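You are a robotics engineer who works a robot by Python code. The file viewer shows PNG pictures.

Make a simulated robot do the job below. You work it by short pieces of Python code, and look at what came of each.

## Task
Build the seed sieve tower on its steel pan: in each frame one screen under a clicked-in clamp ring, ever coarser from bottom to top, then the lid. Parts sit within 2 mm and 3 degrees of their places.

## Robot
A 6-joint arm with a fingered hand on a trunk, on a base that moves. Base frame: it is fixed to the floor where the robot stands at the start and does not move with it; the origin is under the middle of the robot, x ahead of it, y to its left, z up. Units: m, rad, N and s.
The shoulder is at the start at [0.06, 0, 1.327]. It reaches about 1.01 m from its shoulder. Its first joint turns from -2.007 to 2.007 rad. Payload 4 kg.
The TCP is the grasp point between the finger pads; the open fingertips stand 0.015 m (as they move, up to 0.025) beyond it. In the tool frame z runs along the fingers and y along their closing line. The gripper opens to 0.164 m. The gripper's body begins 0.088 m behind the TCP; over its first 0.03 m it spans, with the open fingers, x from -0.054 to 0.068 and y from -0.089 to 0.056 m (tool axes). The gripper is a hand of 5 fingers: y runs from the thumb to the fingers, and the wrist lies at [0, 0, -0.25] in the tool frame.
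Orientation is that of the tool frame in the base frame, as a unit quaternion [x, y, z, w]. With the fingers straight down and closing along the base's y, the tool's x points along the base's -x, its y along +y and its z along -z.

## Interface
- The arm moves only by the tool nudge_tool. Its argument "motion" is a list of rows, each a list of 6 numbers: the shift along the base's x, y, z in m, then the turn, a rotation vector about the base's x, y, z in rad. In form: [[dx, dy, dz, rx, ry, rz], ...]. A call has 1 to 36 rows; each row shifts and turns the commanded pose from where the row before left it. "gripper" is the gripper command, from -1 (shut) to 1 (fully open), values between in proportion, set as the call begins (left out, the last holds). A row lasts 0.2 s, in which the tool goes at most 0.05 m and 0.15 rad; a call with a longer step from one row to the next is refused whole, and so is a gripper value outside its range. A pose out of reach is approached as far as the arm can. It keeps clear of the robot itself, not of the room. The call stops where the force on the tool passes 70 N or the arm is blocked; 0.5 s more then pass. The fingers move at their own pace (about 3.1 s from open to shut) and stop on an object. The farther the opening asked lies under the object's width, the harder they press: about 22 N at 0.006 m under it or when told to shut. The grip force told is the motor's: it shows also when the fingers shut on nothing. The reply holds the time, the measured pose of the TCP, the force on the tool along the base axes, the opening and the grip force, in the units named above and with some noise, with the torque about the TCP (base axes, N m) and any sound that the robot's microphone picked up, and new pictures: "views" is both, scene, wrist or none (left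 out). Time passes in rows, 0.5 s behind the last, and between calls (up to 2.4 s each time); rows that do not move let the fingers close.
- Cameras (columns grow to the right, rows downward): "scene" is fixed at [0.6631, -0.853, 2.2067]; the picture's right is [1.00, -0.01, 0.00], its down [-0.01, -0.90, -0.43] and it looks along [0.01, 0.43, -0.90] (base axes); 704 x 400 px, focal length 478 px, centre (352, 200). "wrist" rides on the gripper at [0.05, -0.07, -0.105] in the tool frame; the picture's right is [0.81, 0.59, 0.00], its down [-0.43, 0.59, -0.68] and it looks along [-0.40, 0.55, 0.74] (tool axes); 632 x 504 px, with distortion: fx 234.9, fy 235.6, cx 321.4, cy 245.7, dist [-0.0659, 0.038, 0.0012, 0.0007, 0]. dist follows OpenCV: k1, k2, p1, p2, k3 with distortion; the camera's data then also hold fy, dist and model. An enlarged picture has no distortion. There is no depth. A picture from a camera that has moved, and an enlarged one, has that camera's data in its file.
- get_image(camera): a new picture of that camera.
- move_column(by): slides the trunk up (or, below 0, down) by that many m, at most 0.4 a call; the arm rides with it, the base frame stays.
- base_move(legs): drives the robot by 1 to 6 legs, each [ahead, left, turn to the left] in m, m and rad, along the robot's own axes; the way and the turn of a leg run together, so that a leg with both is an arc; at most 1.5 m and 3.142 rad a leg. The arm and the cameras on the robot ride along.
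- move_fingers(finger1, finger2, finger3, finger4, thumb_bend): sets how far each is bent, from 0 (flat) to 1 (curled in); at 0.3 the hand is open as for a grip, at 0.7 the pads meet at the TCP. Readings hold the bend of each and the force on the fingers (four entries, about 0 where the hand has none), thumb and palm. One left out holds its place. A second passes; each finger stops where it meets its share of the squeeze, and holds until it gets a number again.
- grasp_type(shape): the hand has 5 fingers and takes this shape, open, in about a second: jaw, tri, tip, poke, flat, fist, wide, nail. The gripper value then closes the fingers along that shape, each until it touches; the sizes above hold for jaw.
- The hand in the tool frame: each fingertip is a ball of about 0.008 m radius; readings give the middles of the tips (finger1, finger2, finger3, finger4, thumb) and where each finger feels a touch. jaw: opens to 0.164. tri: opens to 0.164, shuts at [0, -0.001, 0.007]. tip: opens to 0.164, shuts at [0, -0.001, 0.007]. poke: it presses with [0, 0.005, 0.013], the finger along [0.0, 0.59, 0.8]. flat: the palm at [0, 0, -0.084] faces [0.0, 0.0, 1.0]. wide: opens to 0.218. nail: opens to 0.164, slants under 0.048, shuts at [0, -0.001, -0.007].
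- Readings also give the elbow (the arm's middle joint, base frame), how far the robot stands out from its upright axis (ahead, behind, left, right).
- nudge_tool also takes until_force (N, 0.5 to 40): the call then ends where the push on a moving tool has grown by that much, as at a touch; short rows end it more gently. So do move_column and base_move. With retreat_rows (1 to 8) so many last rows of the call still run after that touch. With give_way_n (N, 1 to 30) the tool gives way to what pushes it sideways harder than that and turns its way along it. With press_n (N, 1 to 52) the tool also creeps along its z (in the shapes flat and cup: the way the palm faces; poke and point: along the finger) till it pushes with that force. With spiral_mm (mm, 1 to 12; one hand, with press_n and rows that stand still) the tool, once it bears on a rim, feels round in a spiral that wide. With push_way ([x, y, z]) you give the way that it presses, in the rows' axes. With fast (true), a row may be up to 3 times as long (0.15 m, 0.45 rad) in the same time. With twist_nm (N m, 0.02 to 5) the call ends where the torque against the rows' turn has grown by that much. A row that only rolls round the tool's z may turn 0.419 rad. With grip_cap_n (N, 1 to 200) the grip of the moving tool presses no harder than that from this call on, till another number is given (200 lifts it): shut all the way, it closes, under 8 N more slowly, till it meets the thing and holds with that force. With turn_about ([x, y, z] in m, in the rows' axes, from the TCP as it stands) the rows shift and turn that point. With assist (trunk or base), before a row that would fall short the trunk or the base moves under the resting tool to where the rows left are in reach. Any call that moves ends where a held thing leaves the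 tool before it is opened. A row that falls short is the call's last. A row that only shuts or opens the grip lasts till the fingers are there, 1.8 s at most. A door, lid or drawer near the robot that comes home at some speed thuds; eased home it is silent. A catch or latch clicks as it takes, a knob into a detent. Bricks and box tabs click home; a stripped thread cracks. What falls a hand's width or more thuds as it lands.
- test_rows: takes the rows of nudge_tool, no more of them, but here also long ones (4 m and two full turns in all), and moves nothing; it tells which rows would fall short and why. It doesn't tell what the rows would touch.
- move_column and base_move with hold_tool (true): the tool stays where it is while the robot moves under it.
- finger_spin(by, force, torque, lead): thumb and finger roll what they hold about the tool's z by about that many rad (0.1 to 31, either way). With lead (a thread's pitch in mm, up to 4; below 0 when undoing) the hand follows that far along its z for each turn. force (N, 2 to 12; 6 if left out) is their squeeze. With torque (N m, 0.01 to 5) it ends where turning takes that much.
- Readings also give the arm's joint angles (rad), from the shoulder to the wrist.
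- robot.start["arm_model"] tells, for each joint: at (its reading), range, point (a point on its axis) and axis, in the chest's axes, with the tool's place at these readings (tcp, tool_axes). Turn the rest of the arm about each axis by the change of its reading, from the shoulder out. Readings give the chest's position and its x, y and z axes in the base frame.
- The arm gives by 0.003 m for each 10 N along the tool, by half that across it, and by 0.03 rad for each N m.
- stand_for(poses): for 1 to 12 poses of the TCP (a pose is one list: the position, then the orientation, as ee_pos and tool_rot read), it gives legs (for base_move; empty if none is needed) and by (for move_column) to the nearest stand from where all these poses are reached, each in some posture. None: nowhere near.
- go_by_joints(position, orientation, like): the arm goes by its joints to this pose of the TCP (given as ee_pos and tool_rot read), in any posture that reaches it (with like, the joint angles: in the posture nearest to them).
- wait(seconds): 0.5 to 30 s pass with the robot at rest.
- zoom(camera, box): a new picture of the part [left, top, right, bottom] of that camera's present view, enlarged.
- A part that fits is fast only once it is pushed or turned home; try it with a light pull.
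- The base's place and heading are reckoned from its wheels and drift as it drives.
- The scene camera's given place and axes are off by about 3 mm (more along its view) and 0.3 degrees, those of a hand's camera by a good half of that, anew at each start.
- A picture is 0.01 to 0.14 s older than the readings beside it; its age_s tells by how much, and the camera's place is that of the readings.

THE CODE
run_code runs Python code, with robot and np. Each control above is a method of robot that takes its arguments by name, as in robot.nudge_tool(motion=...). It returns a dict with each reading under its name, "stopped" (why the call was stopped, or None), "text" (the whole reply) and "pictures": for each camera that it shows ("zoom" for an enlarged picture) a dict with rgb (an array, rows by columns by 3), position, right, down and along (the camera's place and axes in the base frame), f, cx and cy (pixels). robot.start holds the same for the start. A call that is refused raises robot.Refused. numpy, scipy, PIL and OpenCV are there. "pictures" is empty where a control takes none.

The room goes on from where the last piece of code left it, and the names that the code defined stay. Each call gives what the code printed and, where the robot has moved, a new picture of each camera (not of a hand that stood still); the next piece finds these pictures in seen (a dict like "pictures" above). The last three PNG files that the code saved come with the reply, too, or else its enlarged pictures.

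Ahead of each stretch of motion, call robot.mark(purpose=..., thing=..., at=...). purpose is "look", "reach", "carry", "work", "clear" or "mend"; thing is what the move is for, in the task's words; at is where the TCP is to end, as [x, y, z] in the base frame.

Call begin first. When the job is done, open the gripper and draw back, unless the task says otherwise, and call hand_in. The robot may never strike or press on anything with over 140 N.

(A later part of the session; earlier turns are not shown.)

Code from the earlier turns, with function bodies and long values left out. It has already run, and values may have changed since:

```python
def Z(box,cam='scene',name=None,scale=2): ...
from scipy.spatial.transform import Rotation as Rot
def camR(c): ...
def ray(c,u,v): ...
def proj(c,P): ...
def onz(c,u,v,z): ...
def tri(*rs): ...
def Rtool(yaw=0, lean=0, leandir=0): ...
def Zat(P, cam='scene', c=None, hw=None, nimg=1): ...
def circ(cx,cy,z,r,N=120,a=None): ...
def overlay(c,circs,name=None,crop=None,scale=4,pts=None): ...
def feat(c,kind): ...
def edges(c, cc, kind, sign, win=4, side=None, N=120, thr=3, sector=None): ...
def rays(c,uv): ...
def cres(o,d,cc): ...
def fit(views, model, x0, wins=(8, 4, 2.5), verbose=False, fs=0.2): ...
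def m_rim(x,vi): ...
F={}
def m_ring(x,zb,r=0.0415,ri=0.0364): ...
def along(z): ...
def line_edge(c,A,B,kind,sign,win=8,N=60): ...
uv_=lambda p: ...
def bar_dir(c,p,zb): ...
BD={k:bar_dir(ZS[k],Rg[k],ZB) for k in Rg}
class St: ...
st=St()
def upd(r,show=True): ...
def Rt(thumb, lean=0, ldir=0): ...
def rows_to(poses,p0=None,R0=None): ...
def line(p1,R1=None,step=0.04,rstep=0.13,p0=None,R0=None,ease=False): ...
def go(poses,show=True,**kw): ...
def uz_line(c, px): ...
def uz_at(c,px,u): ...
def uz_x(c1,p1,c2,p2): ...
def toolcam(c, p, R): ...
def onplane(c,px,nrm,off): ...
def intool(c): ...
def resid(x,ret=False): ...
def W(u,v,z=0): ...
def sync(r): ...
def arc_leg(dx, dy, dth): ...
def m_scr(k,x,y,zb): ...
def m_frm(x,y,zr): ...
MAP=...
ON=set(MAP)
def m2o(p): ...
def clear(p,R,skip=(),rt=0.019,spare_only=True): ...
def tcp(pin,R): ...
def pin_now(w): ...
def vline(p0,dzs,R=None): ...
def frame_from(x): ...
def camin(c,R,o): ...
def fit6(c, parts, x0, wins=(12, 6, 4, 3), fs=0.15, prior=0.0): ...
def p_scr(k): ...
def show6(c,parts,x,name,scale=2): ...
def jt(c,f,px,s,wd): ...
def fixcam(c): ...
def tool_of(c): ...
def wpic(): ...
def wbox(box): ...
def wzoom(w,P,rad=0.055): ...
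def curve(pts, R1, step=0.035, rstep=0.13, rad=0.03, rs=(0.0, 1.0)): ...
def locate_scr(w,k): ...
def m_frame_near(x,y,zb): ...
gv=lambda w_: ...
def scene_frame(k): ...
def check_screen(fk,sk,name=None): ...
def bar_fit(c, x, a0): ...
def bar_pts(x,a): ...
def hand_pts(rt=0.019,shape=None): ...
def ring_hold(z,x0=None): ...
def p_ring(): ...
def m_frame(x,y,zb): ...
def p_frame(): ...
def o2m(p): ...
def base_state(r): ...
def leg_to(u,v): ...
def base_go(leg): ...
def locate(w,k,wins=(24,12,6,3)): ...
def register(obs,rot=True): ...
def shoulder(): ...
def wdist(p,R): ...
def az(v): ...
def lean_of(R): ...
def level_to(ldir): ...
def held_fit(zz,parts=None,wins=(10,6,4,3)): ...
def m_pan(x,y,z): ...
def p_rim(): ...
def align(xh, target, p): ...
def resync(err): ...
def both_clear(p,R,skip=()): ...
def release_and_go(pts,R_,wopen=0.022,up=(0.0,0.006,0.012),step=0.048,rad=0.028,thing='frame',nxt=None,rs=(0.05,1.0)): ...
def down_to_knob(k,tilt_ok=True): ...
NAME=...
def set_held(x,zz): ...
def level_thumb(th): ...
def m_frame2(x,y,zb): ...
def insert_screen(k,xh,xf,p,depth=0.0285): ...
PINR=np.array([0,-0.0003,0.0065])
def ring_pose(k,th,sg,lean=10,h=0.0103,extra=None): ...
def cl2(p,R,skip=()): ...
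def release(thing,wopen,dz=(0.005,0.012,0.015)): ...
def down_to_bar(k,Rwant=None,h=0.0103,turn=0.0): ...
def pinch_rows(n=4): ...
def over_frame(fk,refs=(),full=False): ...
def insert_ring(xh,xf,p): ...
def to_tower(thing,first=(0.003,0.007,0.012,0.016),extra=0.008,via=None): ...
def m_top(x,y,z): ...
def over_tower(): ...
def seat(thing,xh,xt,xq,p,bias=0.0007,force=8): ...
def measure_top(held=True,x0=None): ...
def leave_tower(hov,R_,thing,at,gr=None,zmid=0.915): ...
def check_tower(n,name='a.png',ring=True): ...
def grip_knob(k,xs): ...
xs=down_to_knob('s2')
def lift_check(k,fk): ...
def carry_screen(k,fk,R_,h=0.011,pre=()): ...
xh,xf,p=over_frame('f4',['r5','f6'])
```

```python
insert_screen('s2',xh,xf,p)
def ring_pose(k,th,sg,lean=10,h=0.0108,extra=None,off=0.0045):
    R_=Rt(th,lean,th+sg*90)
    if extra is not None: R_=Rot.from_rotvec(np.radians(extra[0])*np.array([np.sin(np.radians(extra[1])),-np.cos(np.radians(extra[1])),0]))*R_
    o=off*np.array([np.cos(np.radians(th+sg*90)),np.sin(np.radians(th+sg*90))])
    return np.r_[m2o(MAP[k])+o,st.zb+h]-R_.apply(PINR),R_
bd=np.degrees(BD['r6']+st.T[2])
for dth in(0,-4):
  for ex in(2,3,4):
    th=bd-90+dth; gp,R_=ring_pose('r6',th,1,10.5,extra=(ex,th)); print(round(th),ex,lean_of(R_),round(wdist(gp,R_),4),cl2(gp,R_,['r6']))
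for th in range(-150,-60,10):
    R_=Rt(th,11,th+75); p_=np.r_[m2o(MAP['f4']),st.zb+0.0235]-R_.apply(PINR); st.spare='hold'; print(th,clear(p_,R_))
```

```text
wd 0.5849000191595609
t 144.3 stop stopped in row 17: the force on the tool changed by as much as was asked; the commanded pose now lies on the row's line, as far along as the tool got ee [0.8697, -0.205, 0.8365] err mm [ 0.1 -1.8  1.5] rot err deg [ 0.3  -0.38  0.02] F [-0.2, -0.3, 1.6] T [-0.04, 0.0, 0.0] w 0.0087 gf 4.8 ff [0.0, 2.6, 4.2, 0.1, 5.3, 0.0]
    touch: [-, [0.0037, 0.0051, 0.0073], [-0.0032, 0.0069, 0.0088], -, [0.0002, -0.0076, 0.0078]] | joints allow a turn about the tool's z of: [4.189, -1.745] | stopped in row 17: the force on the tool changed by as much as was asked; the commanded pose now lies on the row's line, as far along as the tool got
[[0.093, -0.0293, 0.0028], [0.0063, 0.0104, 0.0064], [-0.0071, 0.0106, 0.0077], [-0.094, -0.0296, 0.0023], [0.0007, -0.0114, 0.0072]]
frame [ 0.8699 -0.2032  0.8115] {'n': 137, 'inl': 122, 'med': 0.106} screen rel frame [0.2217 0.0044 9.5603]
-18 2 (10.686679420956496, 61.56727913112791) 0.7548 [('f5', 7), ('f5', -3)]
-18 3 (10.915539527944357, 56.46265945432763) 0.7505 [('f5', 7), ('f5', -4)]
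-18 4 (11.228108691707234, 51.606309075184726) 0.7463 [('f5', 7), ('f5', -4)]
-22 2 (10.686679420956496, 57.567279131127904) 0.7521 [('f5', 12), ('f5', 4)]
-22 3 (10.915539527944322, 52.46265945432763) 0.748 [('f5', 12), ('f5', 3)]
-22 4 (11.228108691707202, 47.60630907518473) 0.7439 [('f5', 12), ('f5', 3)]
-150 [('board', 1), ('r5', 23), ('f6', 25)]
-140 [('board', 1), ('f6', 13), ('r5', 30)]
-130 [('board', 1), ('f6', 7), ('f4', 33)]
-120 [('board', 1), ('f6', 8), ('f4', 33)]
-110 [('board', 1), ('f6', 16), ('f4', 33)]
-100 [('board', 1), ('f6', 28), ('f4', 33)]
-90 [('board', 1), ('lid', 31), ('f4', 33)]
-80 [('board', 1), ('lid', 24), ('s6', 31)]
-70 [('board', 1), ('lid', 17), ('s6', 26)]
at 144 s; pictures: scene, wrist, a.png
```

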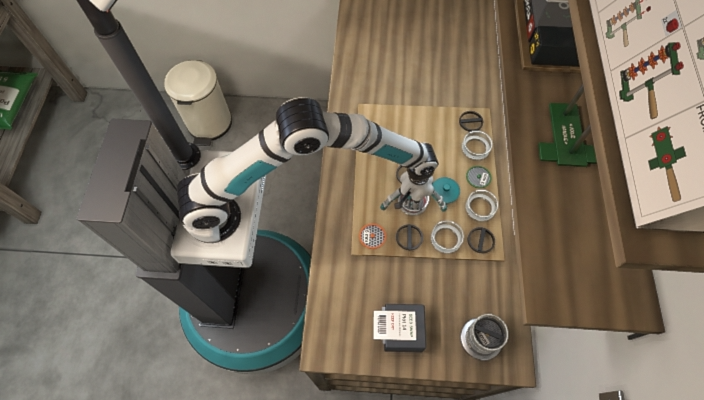

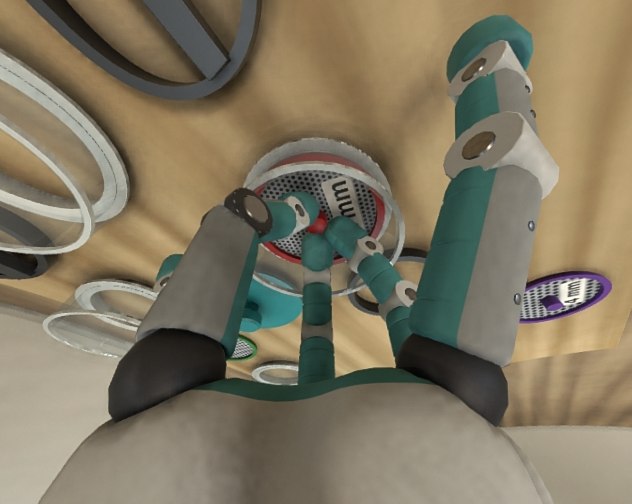

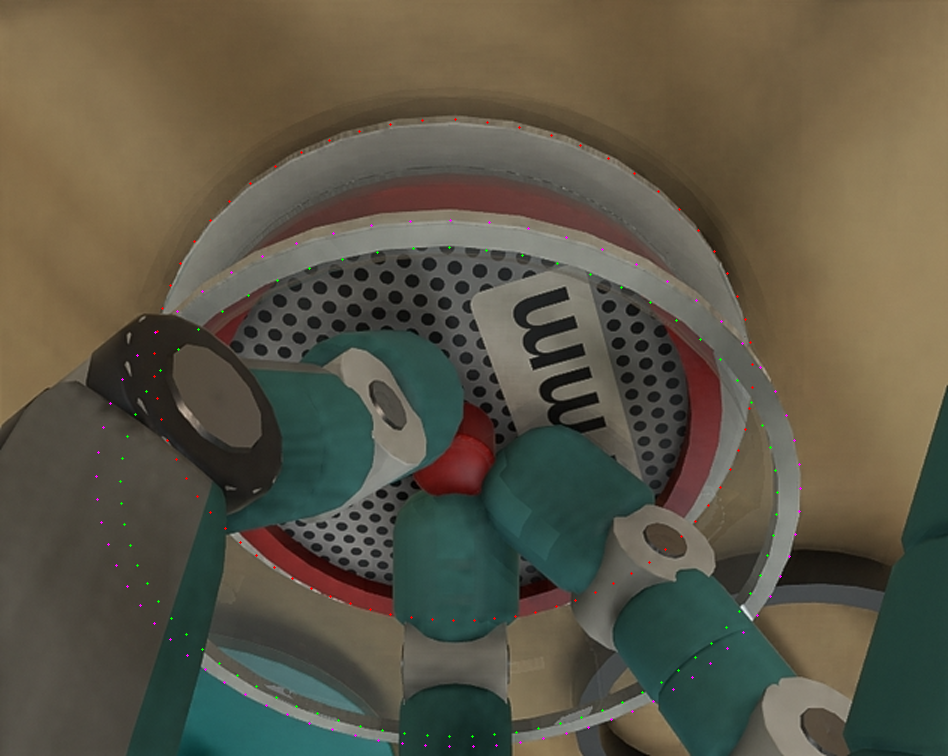

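```python
def to_ring(gp,R_,via=None):
    st.spare='park'; hov=gp+[0,0,0.035]; dirn=(hov-st.p)*[1,1,0]; dirn/=np.linalg.norm(dirn)
    poses=curve([st.p+dirn*0.03+[0,0,0.022]]+(via or [])+[hov-dirn*0.025+[0,0,0.03],hov],R_,step=0.04,rad=0.02,rs=(0.08,1))
    cl=[clear(*a,spare_only=False)[0] for a in poses]; print(len(poses),cl,max(wdist(*a) for a in poses)); 
    t=robot.test_rows(motion=rows_to(poses+[(gp,R_)]))['text'].split('\n')[0]; print(t)
    assert min(a[1] for a in cl)>6 and t.startswith('every')
    robot.mark(purpose='reach',thing='clamp ring',at=list(gp))
    r=go(poses,gripper=gv(0.027)); print(r['joint angles']); return r
r=release('2 mm screen',0.017,dz=(0.006,0.014,0.016))
gp,R_=ring_pose('r6',bd-94,1,10.5,extra=(2.5,bd-94))
r=to_ring(gp,R_)
check_screen('f4','s2','a.png')
```

```text
t 146.6 stop None ee [0.8695, -0.2037, 0.8712] err mm [-0.1 -0.5 -1.3] rot err deg [ 0.3  -0.38  0.02] F [-0.2, 0.1, -0.3] T [0.01, 0.03, -0.01] w 0.0171 gf 0.0 ff [0.1, 0.0, 0.0, 0.1, 0.0, 0.1]
    joints allow a turn about the tool's z of: [4.189, -1.571]
12 [('f4', 15), ('f4', 24), ('f4', 29), ('f4', 29), ('f6', 31), ('f6', 29), ('f6', 29), ('f6', 28), ('f6', 29), ('f6', 29), ('f6', 29), ('r6', 20)] 0.7484465489111122
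every row is in reach
t 149.5 stop None ee [1.0723, -0.3376, 0.8636] err mm [-0.7 -1.4 -0.2] rot err deg [0.22 0.42 0.05] F [0.2, -0.3, 0.3] T [0.01, 0.0, -0.04] w 0.027 gf 0.0 ff [0.0, 0.0, 0.1, 0.0, 0.0, 0.0]
    joints allow a turn about the tool's z of: [5.76, 0.0]
[-0.038, 1.279, 0.0, 0.585, 0.178, 1.187, -2.878]
frame [ 0.8652 -0.1937] [-1.5928  4.4827] {'n': 17, 'inl': 8, 'med': 0.36}
Traceback (most recent call last):
  File "code83", line 13, in <module>
    check_screen('f4','s2','a.png')
    ~~~~~~~~~~~~^^^^^^^^^^^^^^^^^^^
  File "code41", line 5, in check_screen
    y,i=fit([c],lambda y,vi:[((*x,y[0]+0.004,0.0413),sk,1,'far')],[ZB+0.0086],wins=(3,2)); print('screen bottom over board (far edge)',(y[0]-ZB)*1000,i)
        ~~~^^^^^^^^^^^^^^^^^^^^^^^^^^^^^^^^^^^^^^^^^^^^^^^^^^^^^^^^^^^^^^^^^^^^^^^^^^^^^^
  File "code10", line 64, in fit
    s=least_squares(res,x,loss='cauchy',f_scale=fs*win/2.5,x_scale=1e-3); x=s.x
  File "code10", line 63, in res
    return np.concatenate([cres(o,d,ms[vi][j][0]) for vi,j,o,d in E])
           ~~~~~~~~~~~~~~^^^^^^^^^^^^^^^^^^^^^^^^^^^^^^^^^^^^^^^^^^^^
ValueError: need at least one array to concatenate
at 150 s; pictures: scene, wrist, 343_zoom.png
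```

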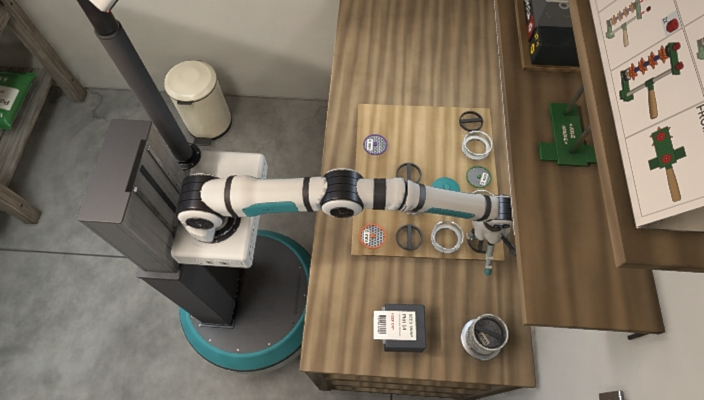

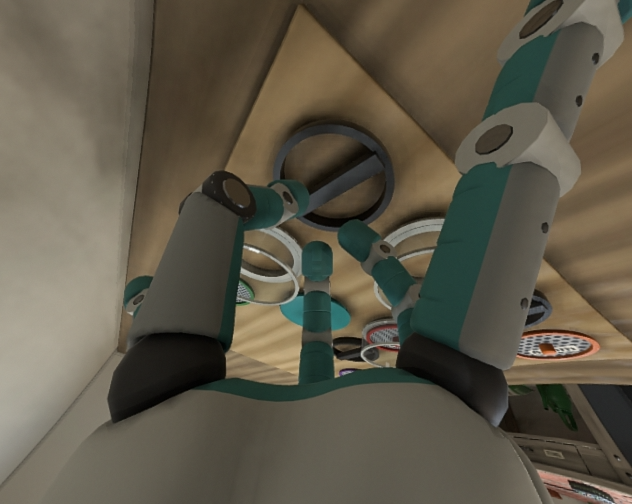

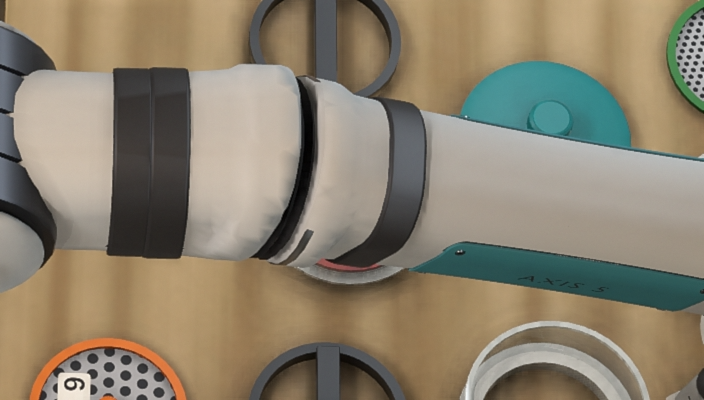

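```python
MAP['f4']=np.array(F['f4'])
def down_to_bar(k,h=0.0108,turn=0.0,off=0.0045,sg=1):
    w=wpic(); xg,i,z=locate(w,k,wins=(20,10,5,3)); p,R=tool_of(z); a,s_=bar_fit(z,xg,BD[k]+st.T[2])
    print(xg,i,'bar',np.degrees(a),'thumb',az(R.apply([0,-1,0])),'tool',p,'cmd',st.p); assert i['inl']>80
    overlay(z,[(xg[0],xg[1],xg[2]+m[0][2],m[0][3]) for m in p_ring()],'b.png',scale=1,pts=bar_pts(xg,a))
    ex=R.apply([1,0,0]); mis=(az(ex)-np.degrees(a)-turn+90)%180-90
    dR=Rot.from_euler('z',-mis,degrees=True) if abs(mis)>2 else Rot.identity(); print('yaw fix',-mis)
    ex=(dR*R).apply([1,0,0])[:2]; ex=-sg*ex/np.linalg.norm(ex)
    d=np.r_[xg[:2]+off*ex,xg[2]+h]-(p+(dR*R).apply(PINR)); print('d',d); assert np.abs(d[:2]).max()<0.008
    tp=st.p+d; Rc=dR*st.R; print('wd',wdist(tp,Rc))
    robot.mark(purpose='reach',thing='clamp ring',at=list(tp))
    r=go(line(tp+[0,0,0.010],Rc,step=0.009)+vline(tp+[0,0,0.010],[-0.005,-0.003,-0.002],Rc),until_force=3)
    if r['stopped']: st.p[2]=r['ee_pos'][2]
    zz=wbox([235,130,420,280]); p,R=tool_of(zz)
    x,i=fit([zz],lambda x,vi:[((x[0],x[1],x[2]+m[0][2],m[0][3]),*m[1:]) for m in p_ring()],xg,wins=(20,10,5,3)); print(i,'ring vs pin',(x-(p+R.apply(PINR)))*1000,'in tool',R.inv().apply(x-p))
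    st.held=R.inv().apply(x-p); st.heldR=R.inv(); st.parts=p_ring()
    overlay(zz,[],'a.png',scale=1.5); print(r['fingertips'])
print(az(st.R.apply([-1,0,0])),lean_of(st.R))
down_to_bar('r6',turn=-4)
```

```text
68.69444454108294 (10.790267244492755, 54.9877462409722)
[ 1.0715 -0.341   0.8112] {'n': 171, 'inl': 163, 'med': 0.124} bar 71.981254030261 thumb -21.731603212134473 tool [ 1.0721 -0.3367  0.8632] cmd [ 1.073  -0.3362  0.8638]
yaw fix -0.6644363923732612
d [ 0.0001 -0.0011 -0.0349]
wd 0.7479716525186227
t 152.1 stop None ee [1.0734, -0.3384, 0.8286] err mm [ 0.3 -1.2 -0.3] rot err deg [ 0.23  0.43 -0.11] F [-0.7, -0.4, 0.3] T [-0.01, -0.02, 0.0] w 0.027 gf 0.1 ff [0.0, 0.1, 0.0, 0.1, 0.1, 0.1]
    joints allow a turn about the tool's z of: [5.76, 0.0]
{'n': 106, 'inl': 94, 'med': 0.061} ring vs pin [ -1.8587  -4.6417 -10.5933] in tool [0.0069 0.0001 0.016 ]
[[0.1125, -0.0367, -0.0102], [0.0118, 0.0175, 0.0073], [-0.0131, 0.0173, 0.0072], [-0.113, -0.0374, -0.0108], [-0.0007, -0.0209, 0.0066]]
at 152 s; pictures: scene, wrist, b.png, a.png
```

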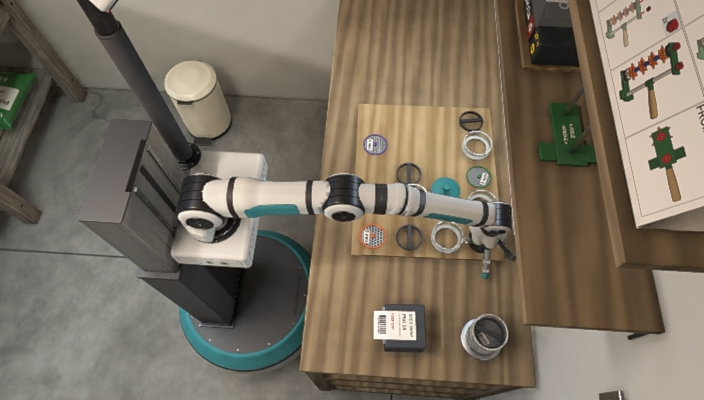

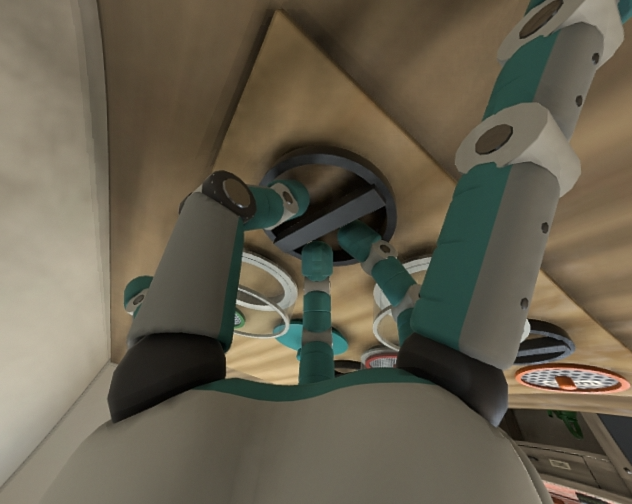

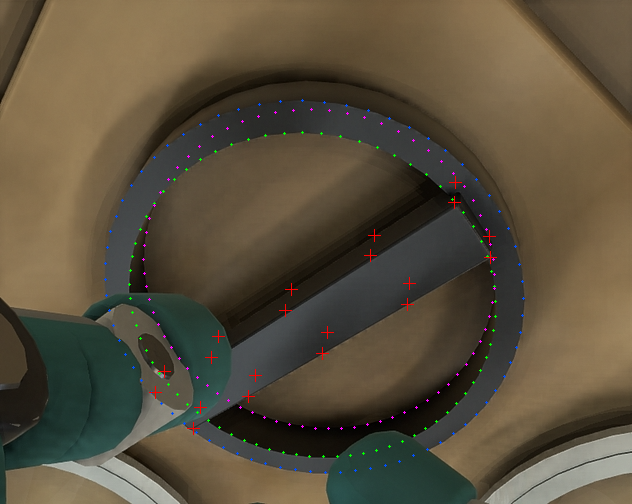

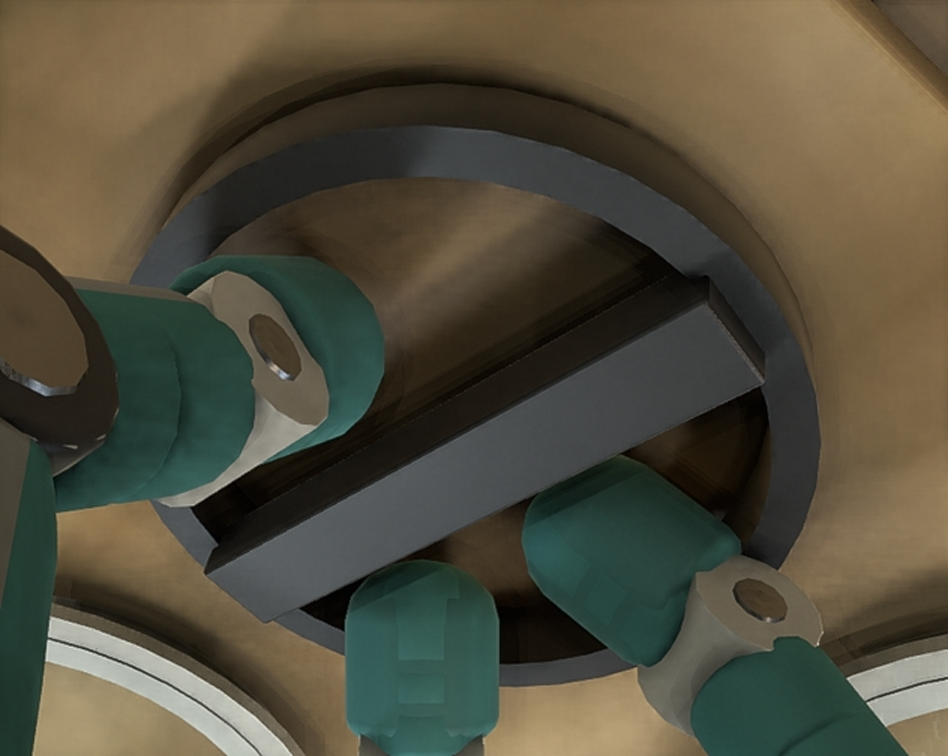

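```python
def carry_ring(k,fk,R_,zc=0.066):
    ON.discard(k); st.spare='hold'
    c_=m2o(MAP[fk]); hov=np.r_[c_,st.zr+0.012]-R_.apply(st.held); print('wd',wdist(hov,R_),wdist(hov-[0,0,0.036],R_),'seat clearance',clear(hov-[0,0,0.036],R_))
    dirn=(hov-st.p)*[1,1,0]; dirn/=np.linalg.norm(dirn)
    poses=curve([st.p+[0,0,zc],hov-dirn*0.022+[0,0,0.016],hov],R_,step=0.032,rad=0.022,rs=(0.2,0.95))
    cl=[clear(*a)[0] for a in poses]; hc=[]
    for p_,Rr in poses[1:]:
        b=p_+Rr.apply(st.held)
        for kk in ON-{'pan'}:
            top={'f':0.0375,'s':0.01,'r':0.014,'l':0.036}[kk[0]]
            hc.append((round(1000*float(np.hypot(max(0,np.linalg.norm(b[:2]-m2o(MAP[kk]))-0.089),max(0,b[2]-st.zb-top)))),kk))
    print(len(poses),cl,sorted(hc)[:3],max(wdist(*a) for a in poses))
    t=robot.test_rows(motion=rows_to(poses))['text'].split('\n')[0]; print(t)
    assert min(a[1] for a in cl[1:])>2 and min(hc)[0]>5 and t.startswith('every')
    robot.mark(purpose='carry',thing='clamp ring',at=list(hov-[0,0,0.036]))
    r=go(pinch_rows()+poses,gripper=-1,grip_cap_n=16); print(r['joint angles'],r['fingertips']); return r
r=carry_ring('r6','f4',level_thumb(-90),zc=0.075)
```

```text
wd 0.5467563441711408 0.5482292029185927 seat clearance [('board', 1), ('f4', 29), ('lid', 30)]
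14 [('board', 1), ('board', 18), ('f5', 38), ('f5', 57), ('f6', 52), ('f6', 28), ('f6', 22), ('f6', 21), ('f6', 35), ('r5', 41), ('f4', 39), ('f4', 36), ('f4', 36), ('board', 37)] [(12, 'f4'), (19, 'f4'), (20, 'f6')] 0.7471923000024518
every row is in reach
t 157.4 stop None ee [0.8738, -0.2027, 0.876] err mm [-1.  -0.6 -1.8] rot err deg [0.32 0.1  0.3 ] F [0.5, 0.1, -1.2] T [-0.01, 0.01, -0.03] w 0.0085 gf 15.5 ff [0.1, 9.5, 10.2, 0.0, 17.2, 0.1]
    touch: [-, [0.0057, 0.0041, 0.0065], [-0.0059, 0.0047, 0.0075], -, [-0.0002, -0.0089, 0.0073]] | joints allow a turn about the tool's z of: [4.189, -1.745]
[-0.353, 0.628, 0.0, 1.751, -0.134, 0.593, -1.21] [[0.1, -0.032, -0.0001], [0.0069, 0.0088, 0.0061], [-0.0071, 0.0088, 0.0065], [-0.0892, -0.0286, 0.0056], [0.0001, -0.0122, 0.0072]]
at 157 s; pictures: scene, wrist
```

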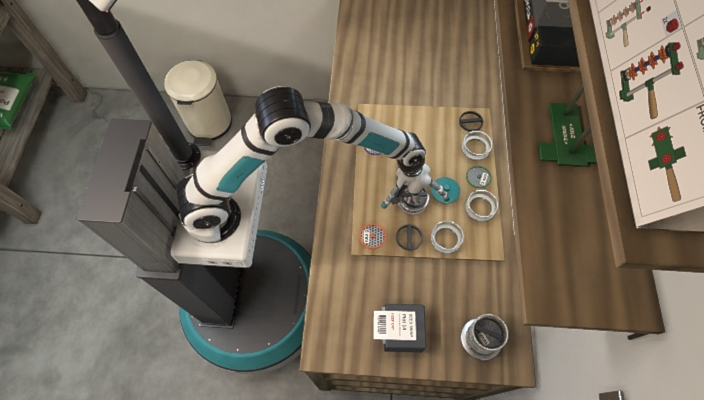

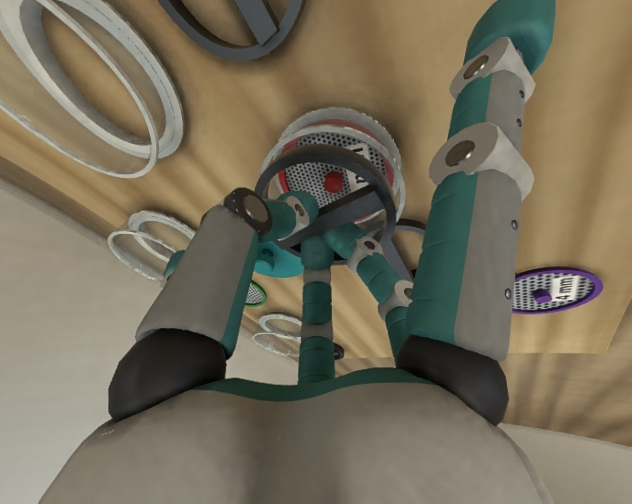

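```python
xh,xf,p=over_frame('f4',['r5'],full=True)
```

```text
via r5 [ 0.87   -0.2036  0.8124] {'n': 88, 'inl': 79, 'med': 0.126}
held [ 0.8699 -0.205   0.86  ] tilt [0.31 2.04] in tool [ 0.0072 -0.0013  0.0156] {'n': 176, 'inl': 147, 'med': 0.056}
 frame [ 0.8704 -0.2026  0.8108] {'n': 113, 'inl': 95, 'med': 0.113} offset mm [  0.5023   2.438  -49.2187]
at 157 s; pictures: a.png
```

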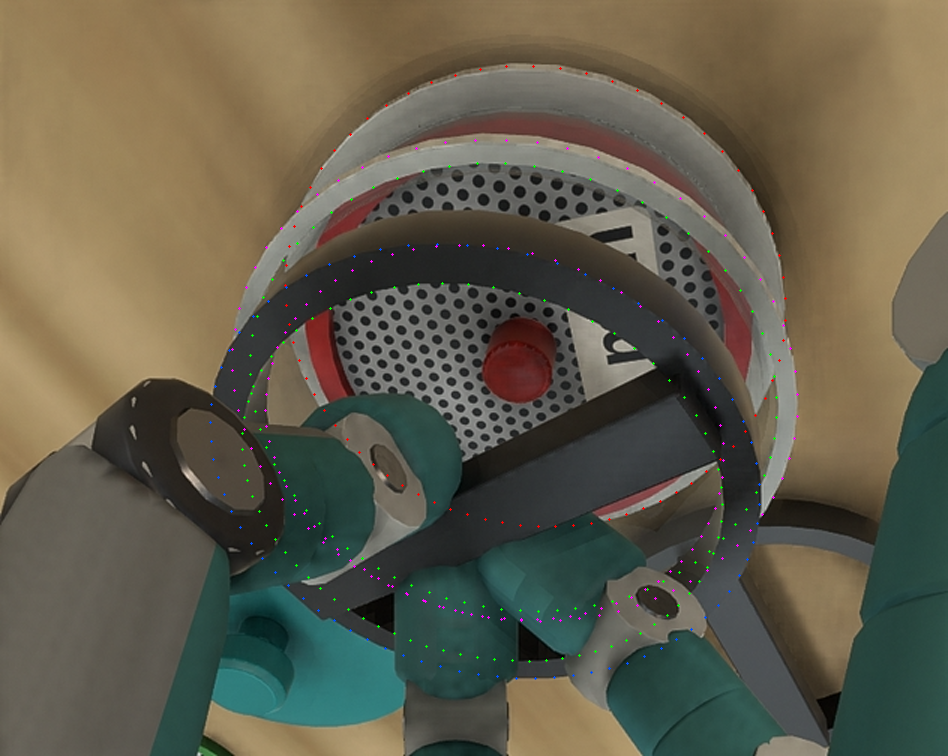

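```python
r=insert_ring(xh,xf,p)
print(r['text'])
```

```text
wd 0.5445615419096177 0.5459388089049164
t 161.2 stop stopped in row 16: the force on the tool changed by as much as was asked; the commanded pose now lies on the row's line, as far along as the tool got ee [0.875, -0.2002, 0.8428] err mm [ 0.1 -0.6 11.5] rot err deg [ 0.4  -0.07  0.2 ] F [0.1, 0.4, 2.7] T [0.04, -0.07, -0.02] w 0.0089 gf 15.6 ff [0.0, 9.3, 11.6, 0.0, 18.8, 0.0]
    touch: [-, [0.006, 0.0036, 0.0054], [-0.0061, 0.0028, 0.0067], -, [-0.0003, -0.008, 0.0058]] | joints allow a turn about the tool's z of: [4.189, -1.745] | heard: snap | stopped in row 16: the force on the tool changed by as much as was asked; the commanded pose now lies on the row's line, as far along as the tool got
frame [ 0.8709 -0.202   0.8122] {'n': 144, 'inl': 127, 'med': 0.116} ring rel frame [-0.1124 -0.0568 14.8349]
t: 161.2
ee_pos: [0.875, -0.2002, 0.8428]
tool_rot: [-0.003, 0.994, -0.016, 0.104]
force: [0.1, 0.4, 2.7]
ft_torque: [0.04, -0.07, -0.02]
grip_width: 0.0089
grip_force: 15.6
shape: tri
bend: [0.17, 0.69, 0.68, 0.27, 0.68]
finger forces: [0.0, 9.3, 11.6, 0.0, 18.8, 0.0]
fingertips: [[0.1, -0.032, -0.0001], [0.0069, 0.0088, 0.0061], [-0.0071, 0.0088, 0.0065], [-0.0892, -0.0286, 0.0056], [0.0001, -0.0122, 0.0072]]
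touch: [-, [0.006, 0.0036, 0.0054], [-0.0061, 0.0028, 0.0067], -, [-0.0003, -0.008, 0.0058]]
joint angles: [-0.36, 0.688, 0.0, 1.759, -0.175, 0.506, -1.164]
elbow: [0.5443, -0.2694, 1.3743]
joints allow a turn about the tool's z of: [4.189, -1.745]
trunk travel left (down, up): [-0.655, 0.335]
robot x, y, heading: [0.2352, -0.3323, -0.093]
stands out: [0.724, 0.335, 0.316, 0.315]
chest position: [0.2397, -0.3313, 1.1275]
chest axes: [[0.9959, -0.0908, -0.0014], [0.0908, 0.9959, -0.0015], [0.0015, 0.0014, 1.0]]
heard: snap
stopped in row 16: the force on the tool changed by as much as was asked; the commanded pose now lies on the row's line, as far along as the tool got
at 161 s; pictures: scene, wrist, a.png
```

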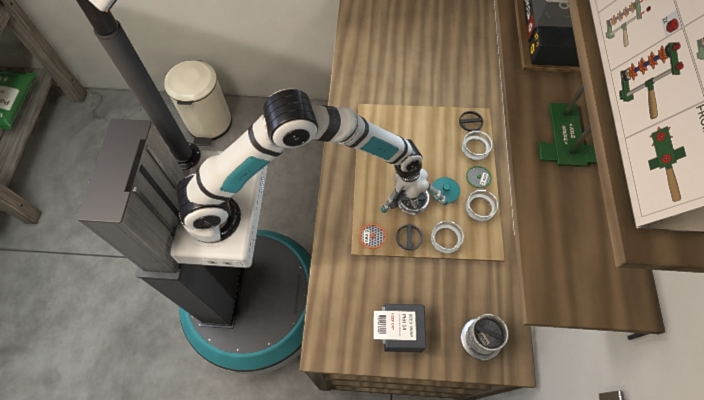

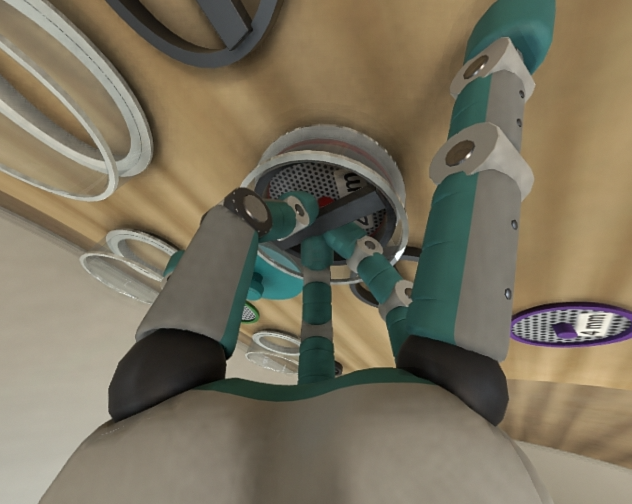

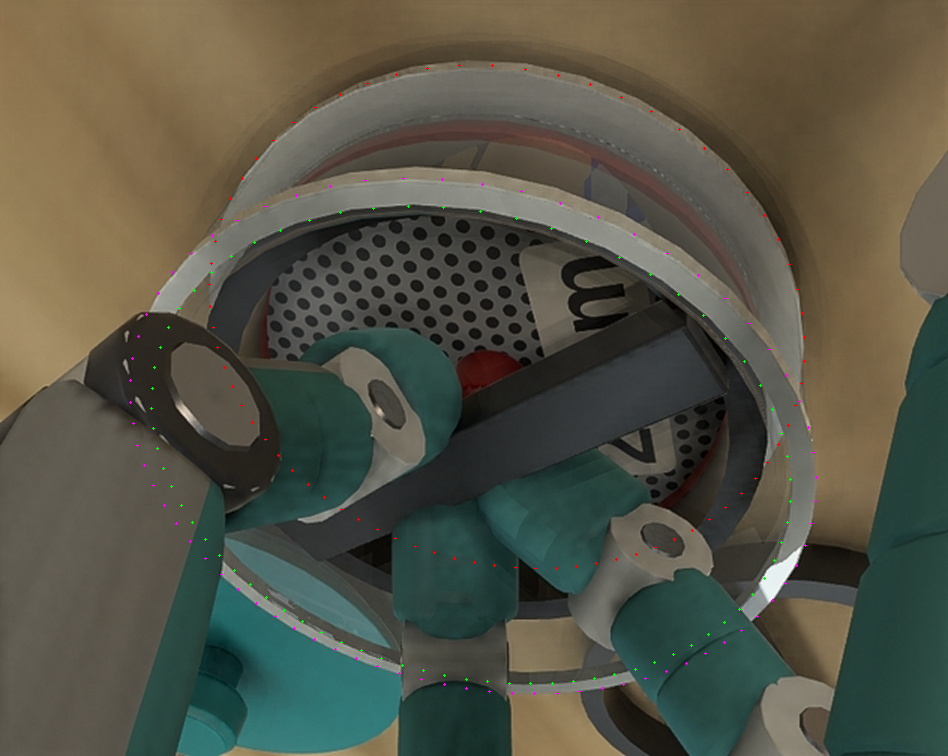

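```python
ON.discard('f4'); poses=to_tower('frame with 2 mm screen')
```

```text
hov [ 1.0382 -0.634   0.9479] (12.119395858699615, -22.071633847032246) wd 0.7471366654407753 0.7458529269516418
20 max wd 0.7471366654407753 spare 38
held clearance [(12, 'pan'), (14, 'pan'), (16, 'pan'), (18, 'pan')]
every row is in reach
at 161 s; pictures: scene, wrist
```

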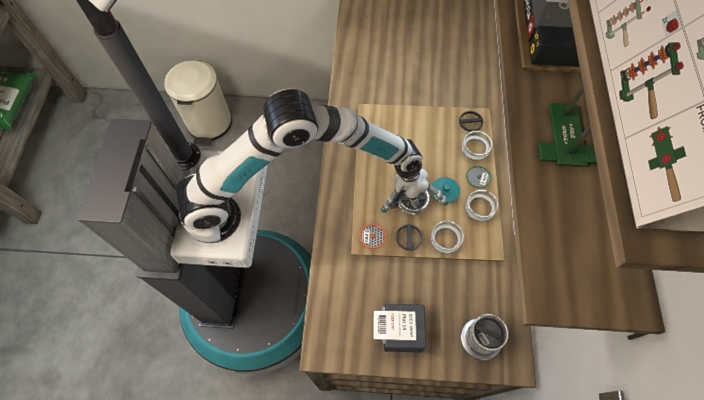

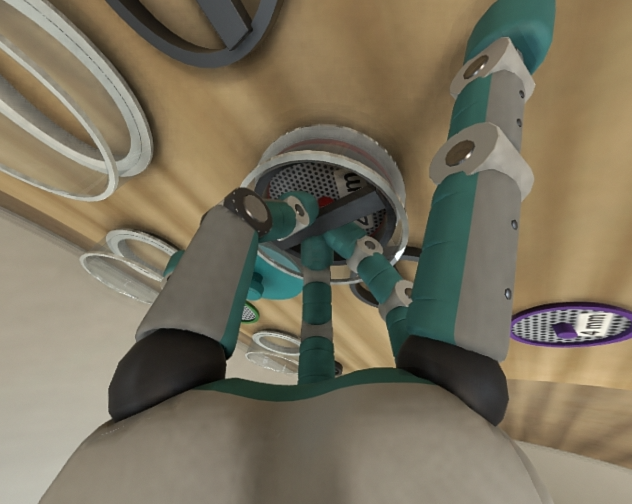

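```python
r=go(poses)
xh,xt,xq,p=over_tower()
```

```text
t 166.4 stop None ee [1.036, -0.6344, 0.9473] err mm [-2.2 -0.4 -0.6] rot err deg [ 0.37 -0.2   0.08] F [0.2, -0.8, -0.6] T [-0.01, -0.01, 0.0] w 0.0089 gf 15.7 ff [0.0, 8.7, 10.3, 0.0, 18.2, 0.0]
    touch: [-, [0.0069, 0.0036, 0.0053], [-0.0065, 0.0039, 0.0066], -, [-0.0005, -0.0074, 0.007]] | joints allow a turn about the tool's z of: [4.712, -1.222]
held [ 1.0343 -0.6354  0.9153] tilt [-0.48 -1.41] in tool [ 0.0094 -0.0007  0.0307] {'n': 149, 'inl': 130, 'med': 0.049}
 pan [ 1.0349 -0.635   0.8399] {'n': 102, 'inl': 83, 'med': 0.086}
 top [ 1.0337 -0.6336  0.9048] {'n': 98, 'inl': 88, 'med': 0.097} offset mm [ -0.6136   1.7757 -10.5574]
at 166 s; pictures: scene, wrist, a.png
```

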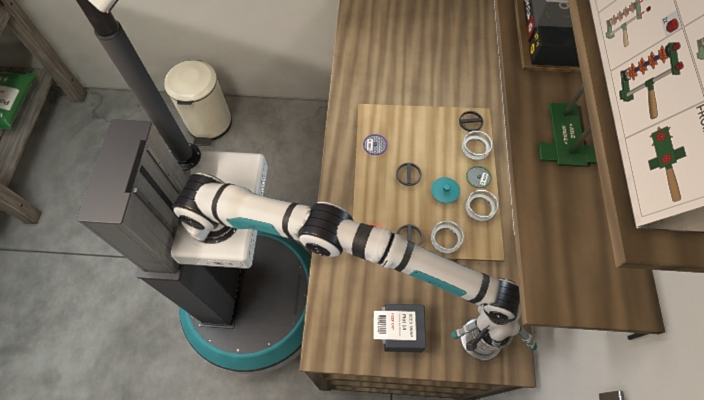

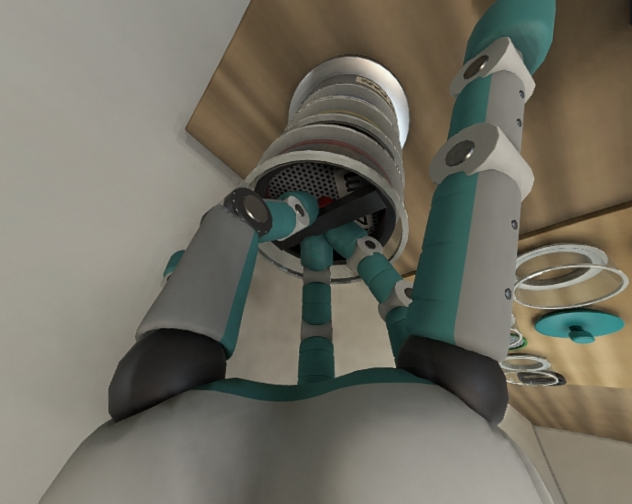

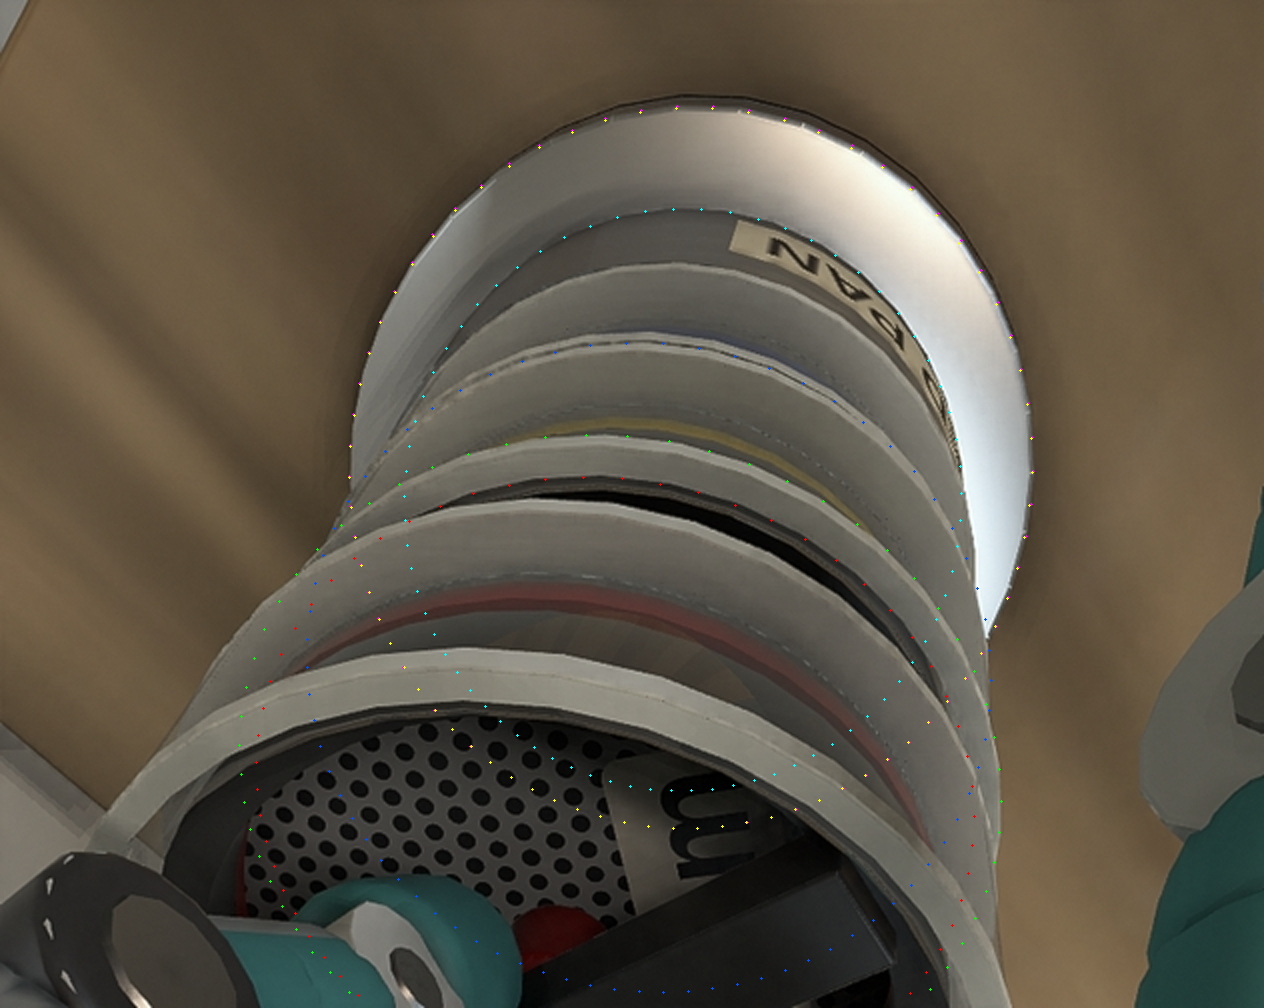

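```python
xh2,xq2=seat('frame with 2 mm screen',xh,xt,xq,p)
```

```text
shift [ 0.0006  0.001  -0.0076] wd 0.7509367781798382
t 169.6 stop stopped in row 13: the force on the tool changed by as much as was asked; the commanded pose now lies on the row's line, as far along as the tool got ee [1.0399, -0.6342, 0.931] err mm [ 1.1 -1.2  7.2] rot err deg [ 0.26 -0.38  0.07] F [0.4, 0.3, 2.0] T [0.03, 0.0, 0.02] w 0.0083 gf 15.8 ff [0.1, 8.7, 8.6, 0.0, 16.4, 0.0]
    touch: [-, [0.007, 0.0046, 0.0056], [-0.0075, 0.0044, 0.0059], -, [0.0003, -0.008, 0.0051]] | joints allow a turn about the tool's z of: [4.712, -1.222] | stopped in row 13: the force on the tool changed by as much as was asked; the commanded pose now lies on the row's line, as far along as the tool got
held [ 1.0325 -0.6349  0.9002] tilt [-0.99  1.26] in tool [ 0.0107 -0.0017  0.0305] {'n': 151, 'inl': 98, 'med': 0.166}
 pan [ 1.0334 -0.6353  0.8415] {'n': 105, 'inl': 85, 'med': 0.11} frame rel pan mm [-0.8407  0.4386 58.7394]  sunk under old top 4.175609159088767
at 170 s; pictures: scene, wrist, a.png
```

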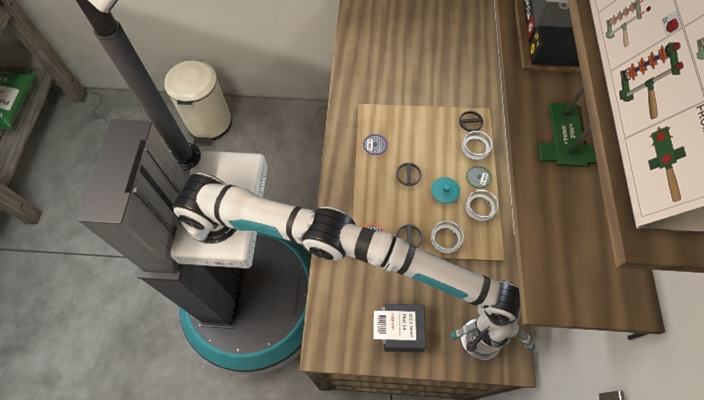

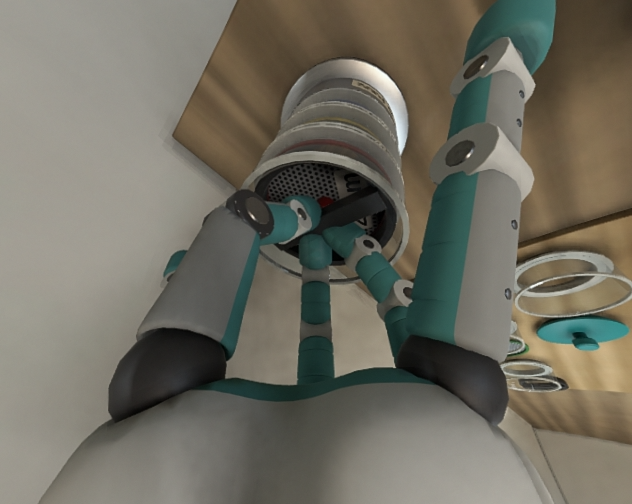

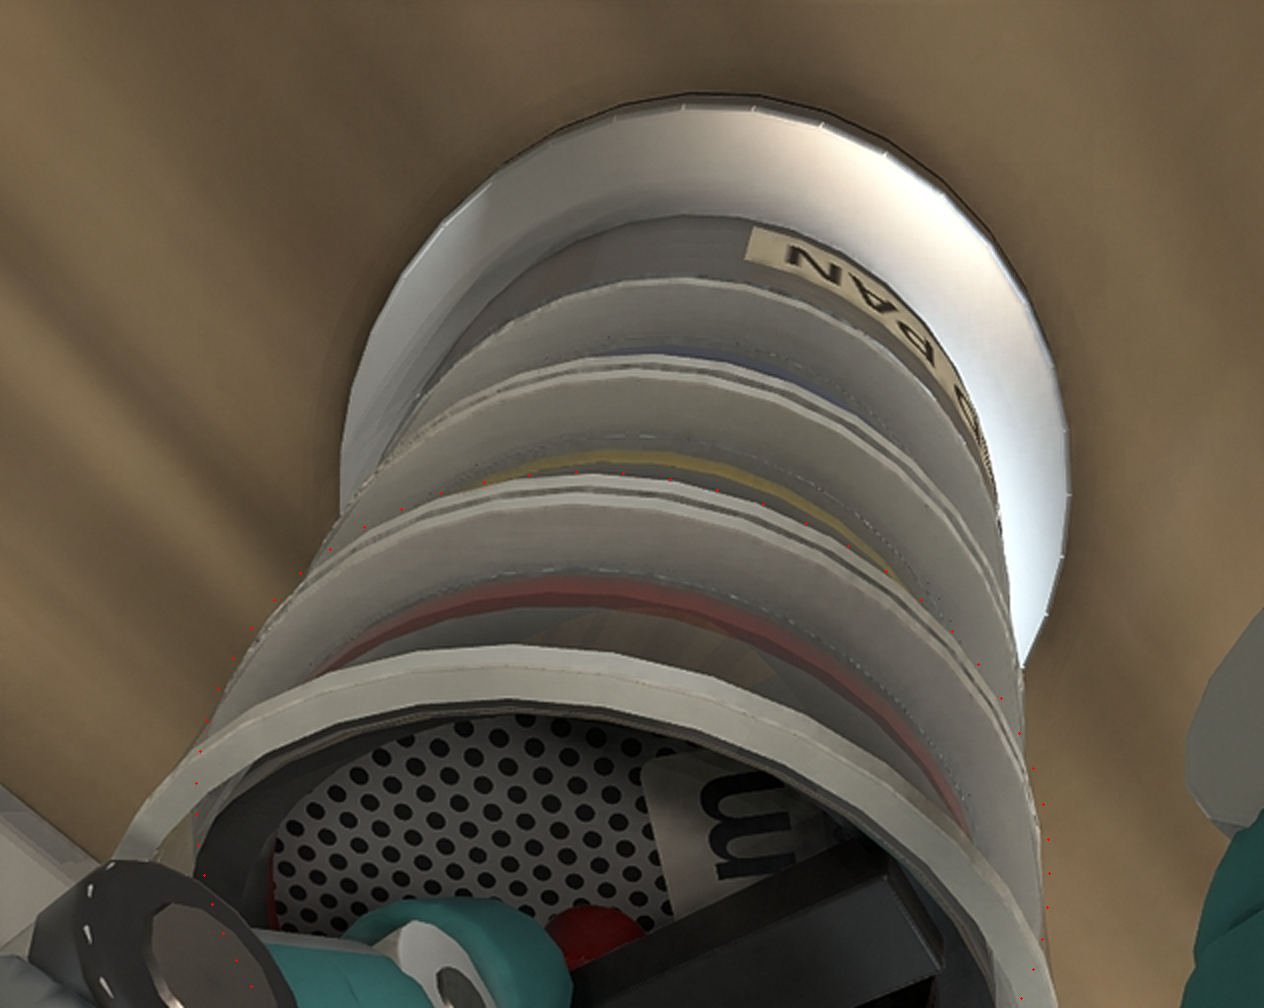

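```python
zt_new=st.ztop+0.032
robot.mark(purpose='clear',thing='frame with 2 mm screen',at=list(st.p+[0,0,0.04]))
r=go([(st.p,st.R)],gripper=gv(0.016),grip_cap_n=200)
print(r['fingertips'])
xh3,xq3=measure_top(held=False,x0=xh2)
```

```text
t 170.9 stop None ee [1.0388, -0.6325, 0.9306] err mm [-0.   0.5 -0.9] rot err deg [ 0.27 -0.26  0.18] F [-0.6, -0.3, 0.5] T [-0.02, 0.02, 0.0] w 0.0157 gf 0.1 ff [0.1, 0.4, 0.1, 0.0, 0.3, 0.1]
    mean force: [0.27, -0.25, 1.32] | touch: [-, [0.0255, 0.0344, -0.0095], -, -, [0.0005, -0.0079, 0.0052]] | joints allow a turn about the tool's z of: [4.712, -1.222]
[[0.1, -0.032, -0.0001], [0.0088, 0.0112, 0.0059], [-0.0097, 0.0113, 0.0072], [-0.0892, -0.0286, 0.0056], [0.0004, -0.0144, 0.0049]]
top frame [ 1.0335 -0.6332  0.8979] [-1.5096  2.5219] {'n': 150, 'inl': 112, 'med': 0.083}
 pan [ 1.0354 -0.6343  0.8409] {'n': 101, 'inl': 85, 'med': 0.079} frame rel pan mm [-1.8787  1.1741 56.9423]  sunk under old top 6.526260551793284
at 171 s; pictures: scene, wrist, a.png
```

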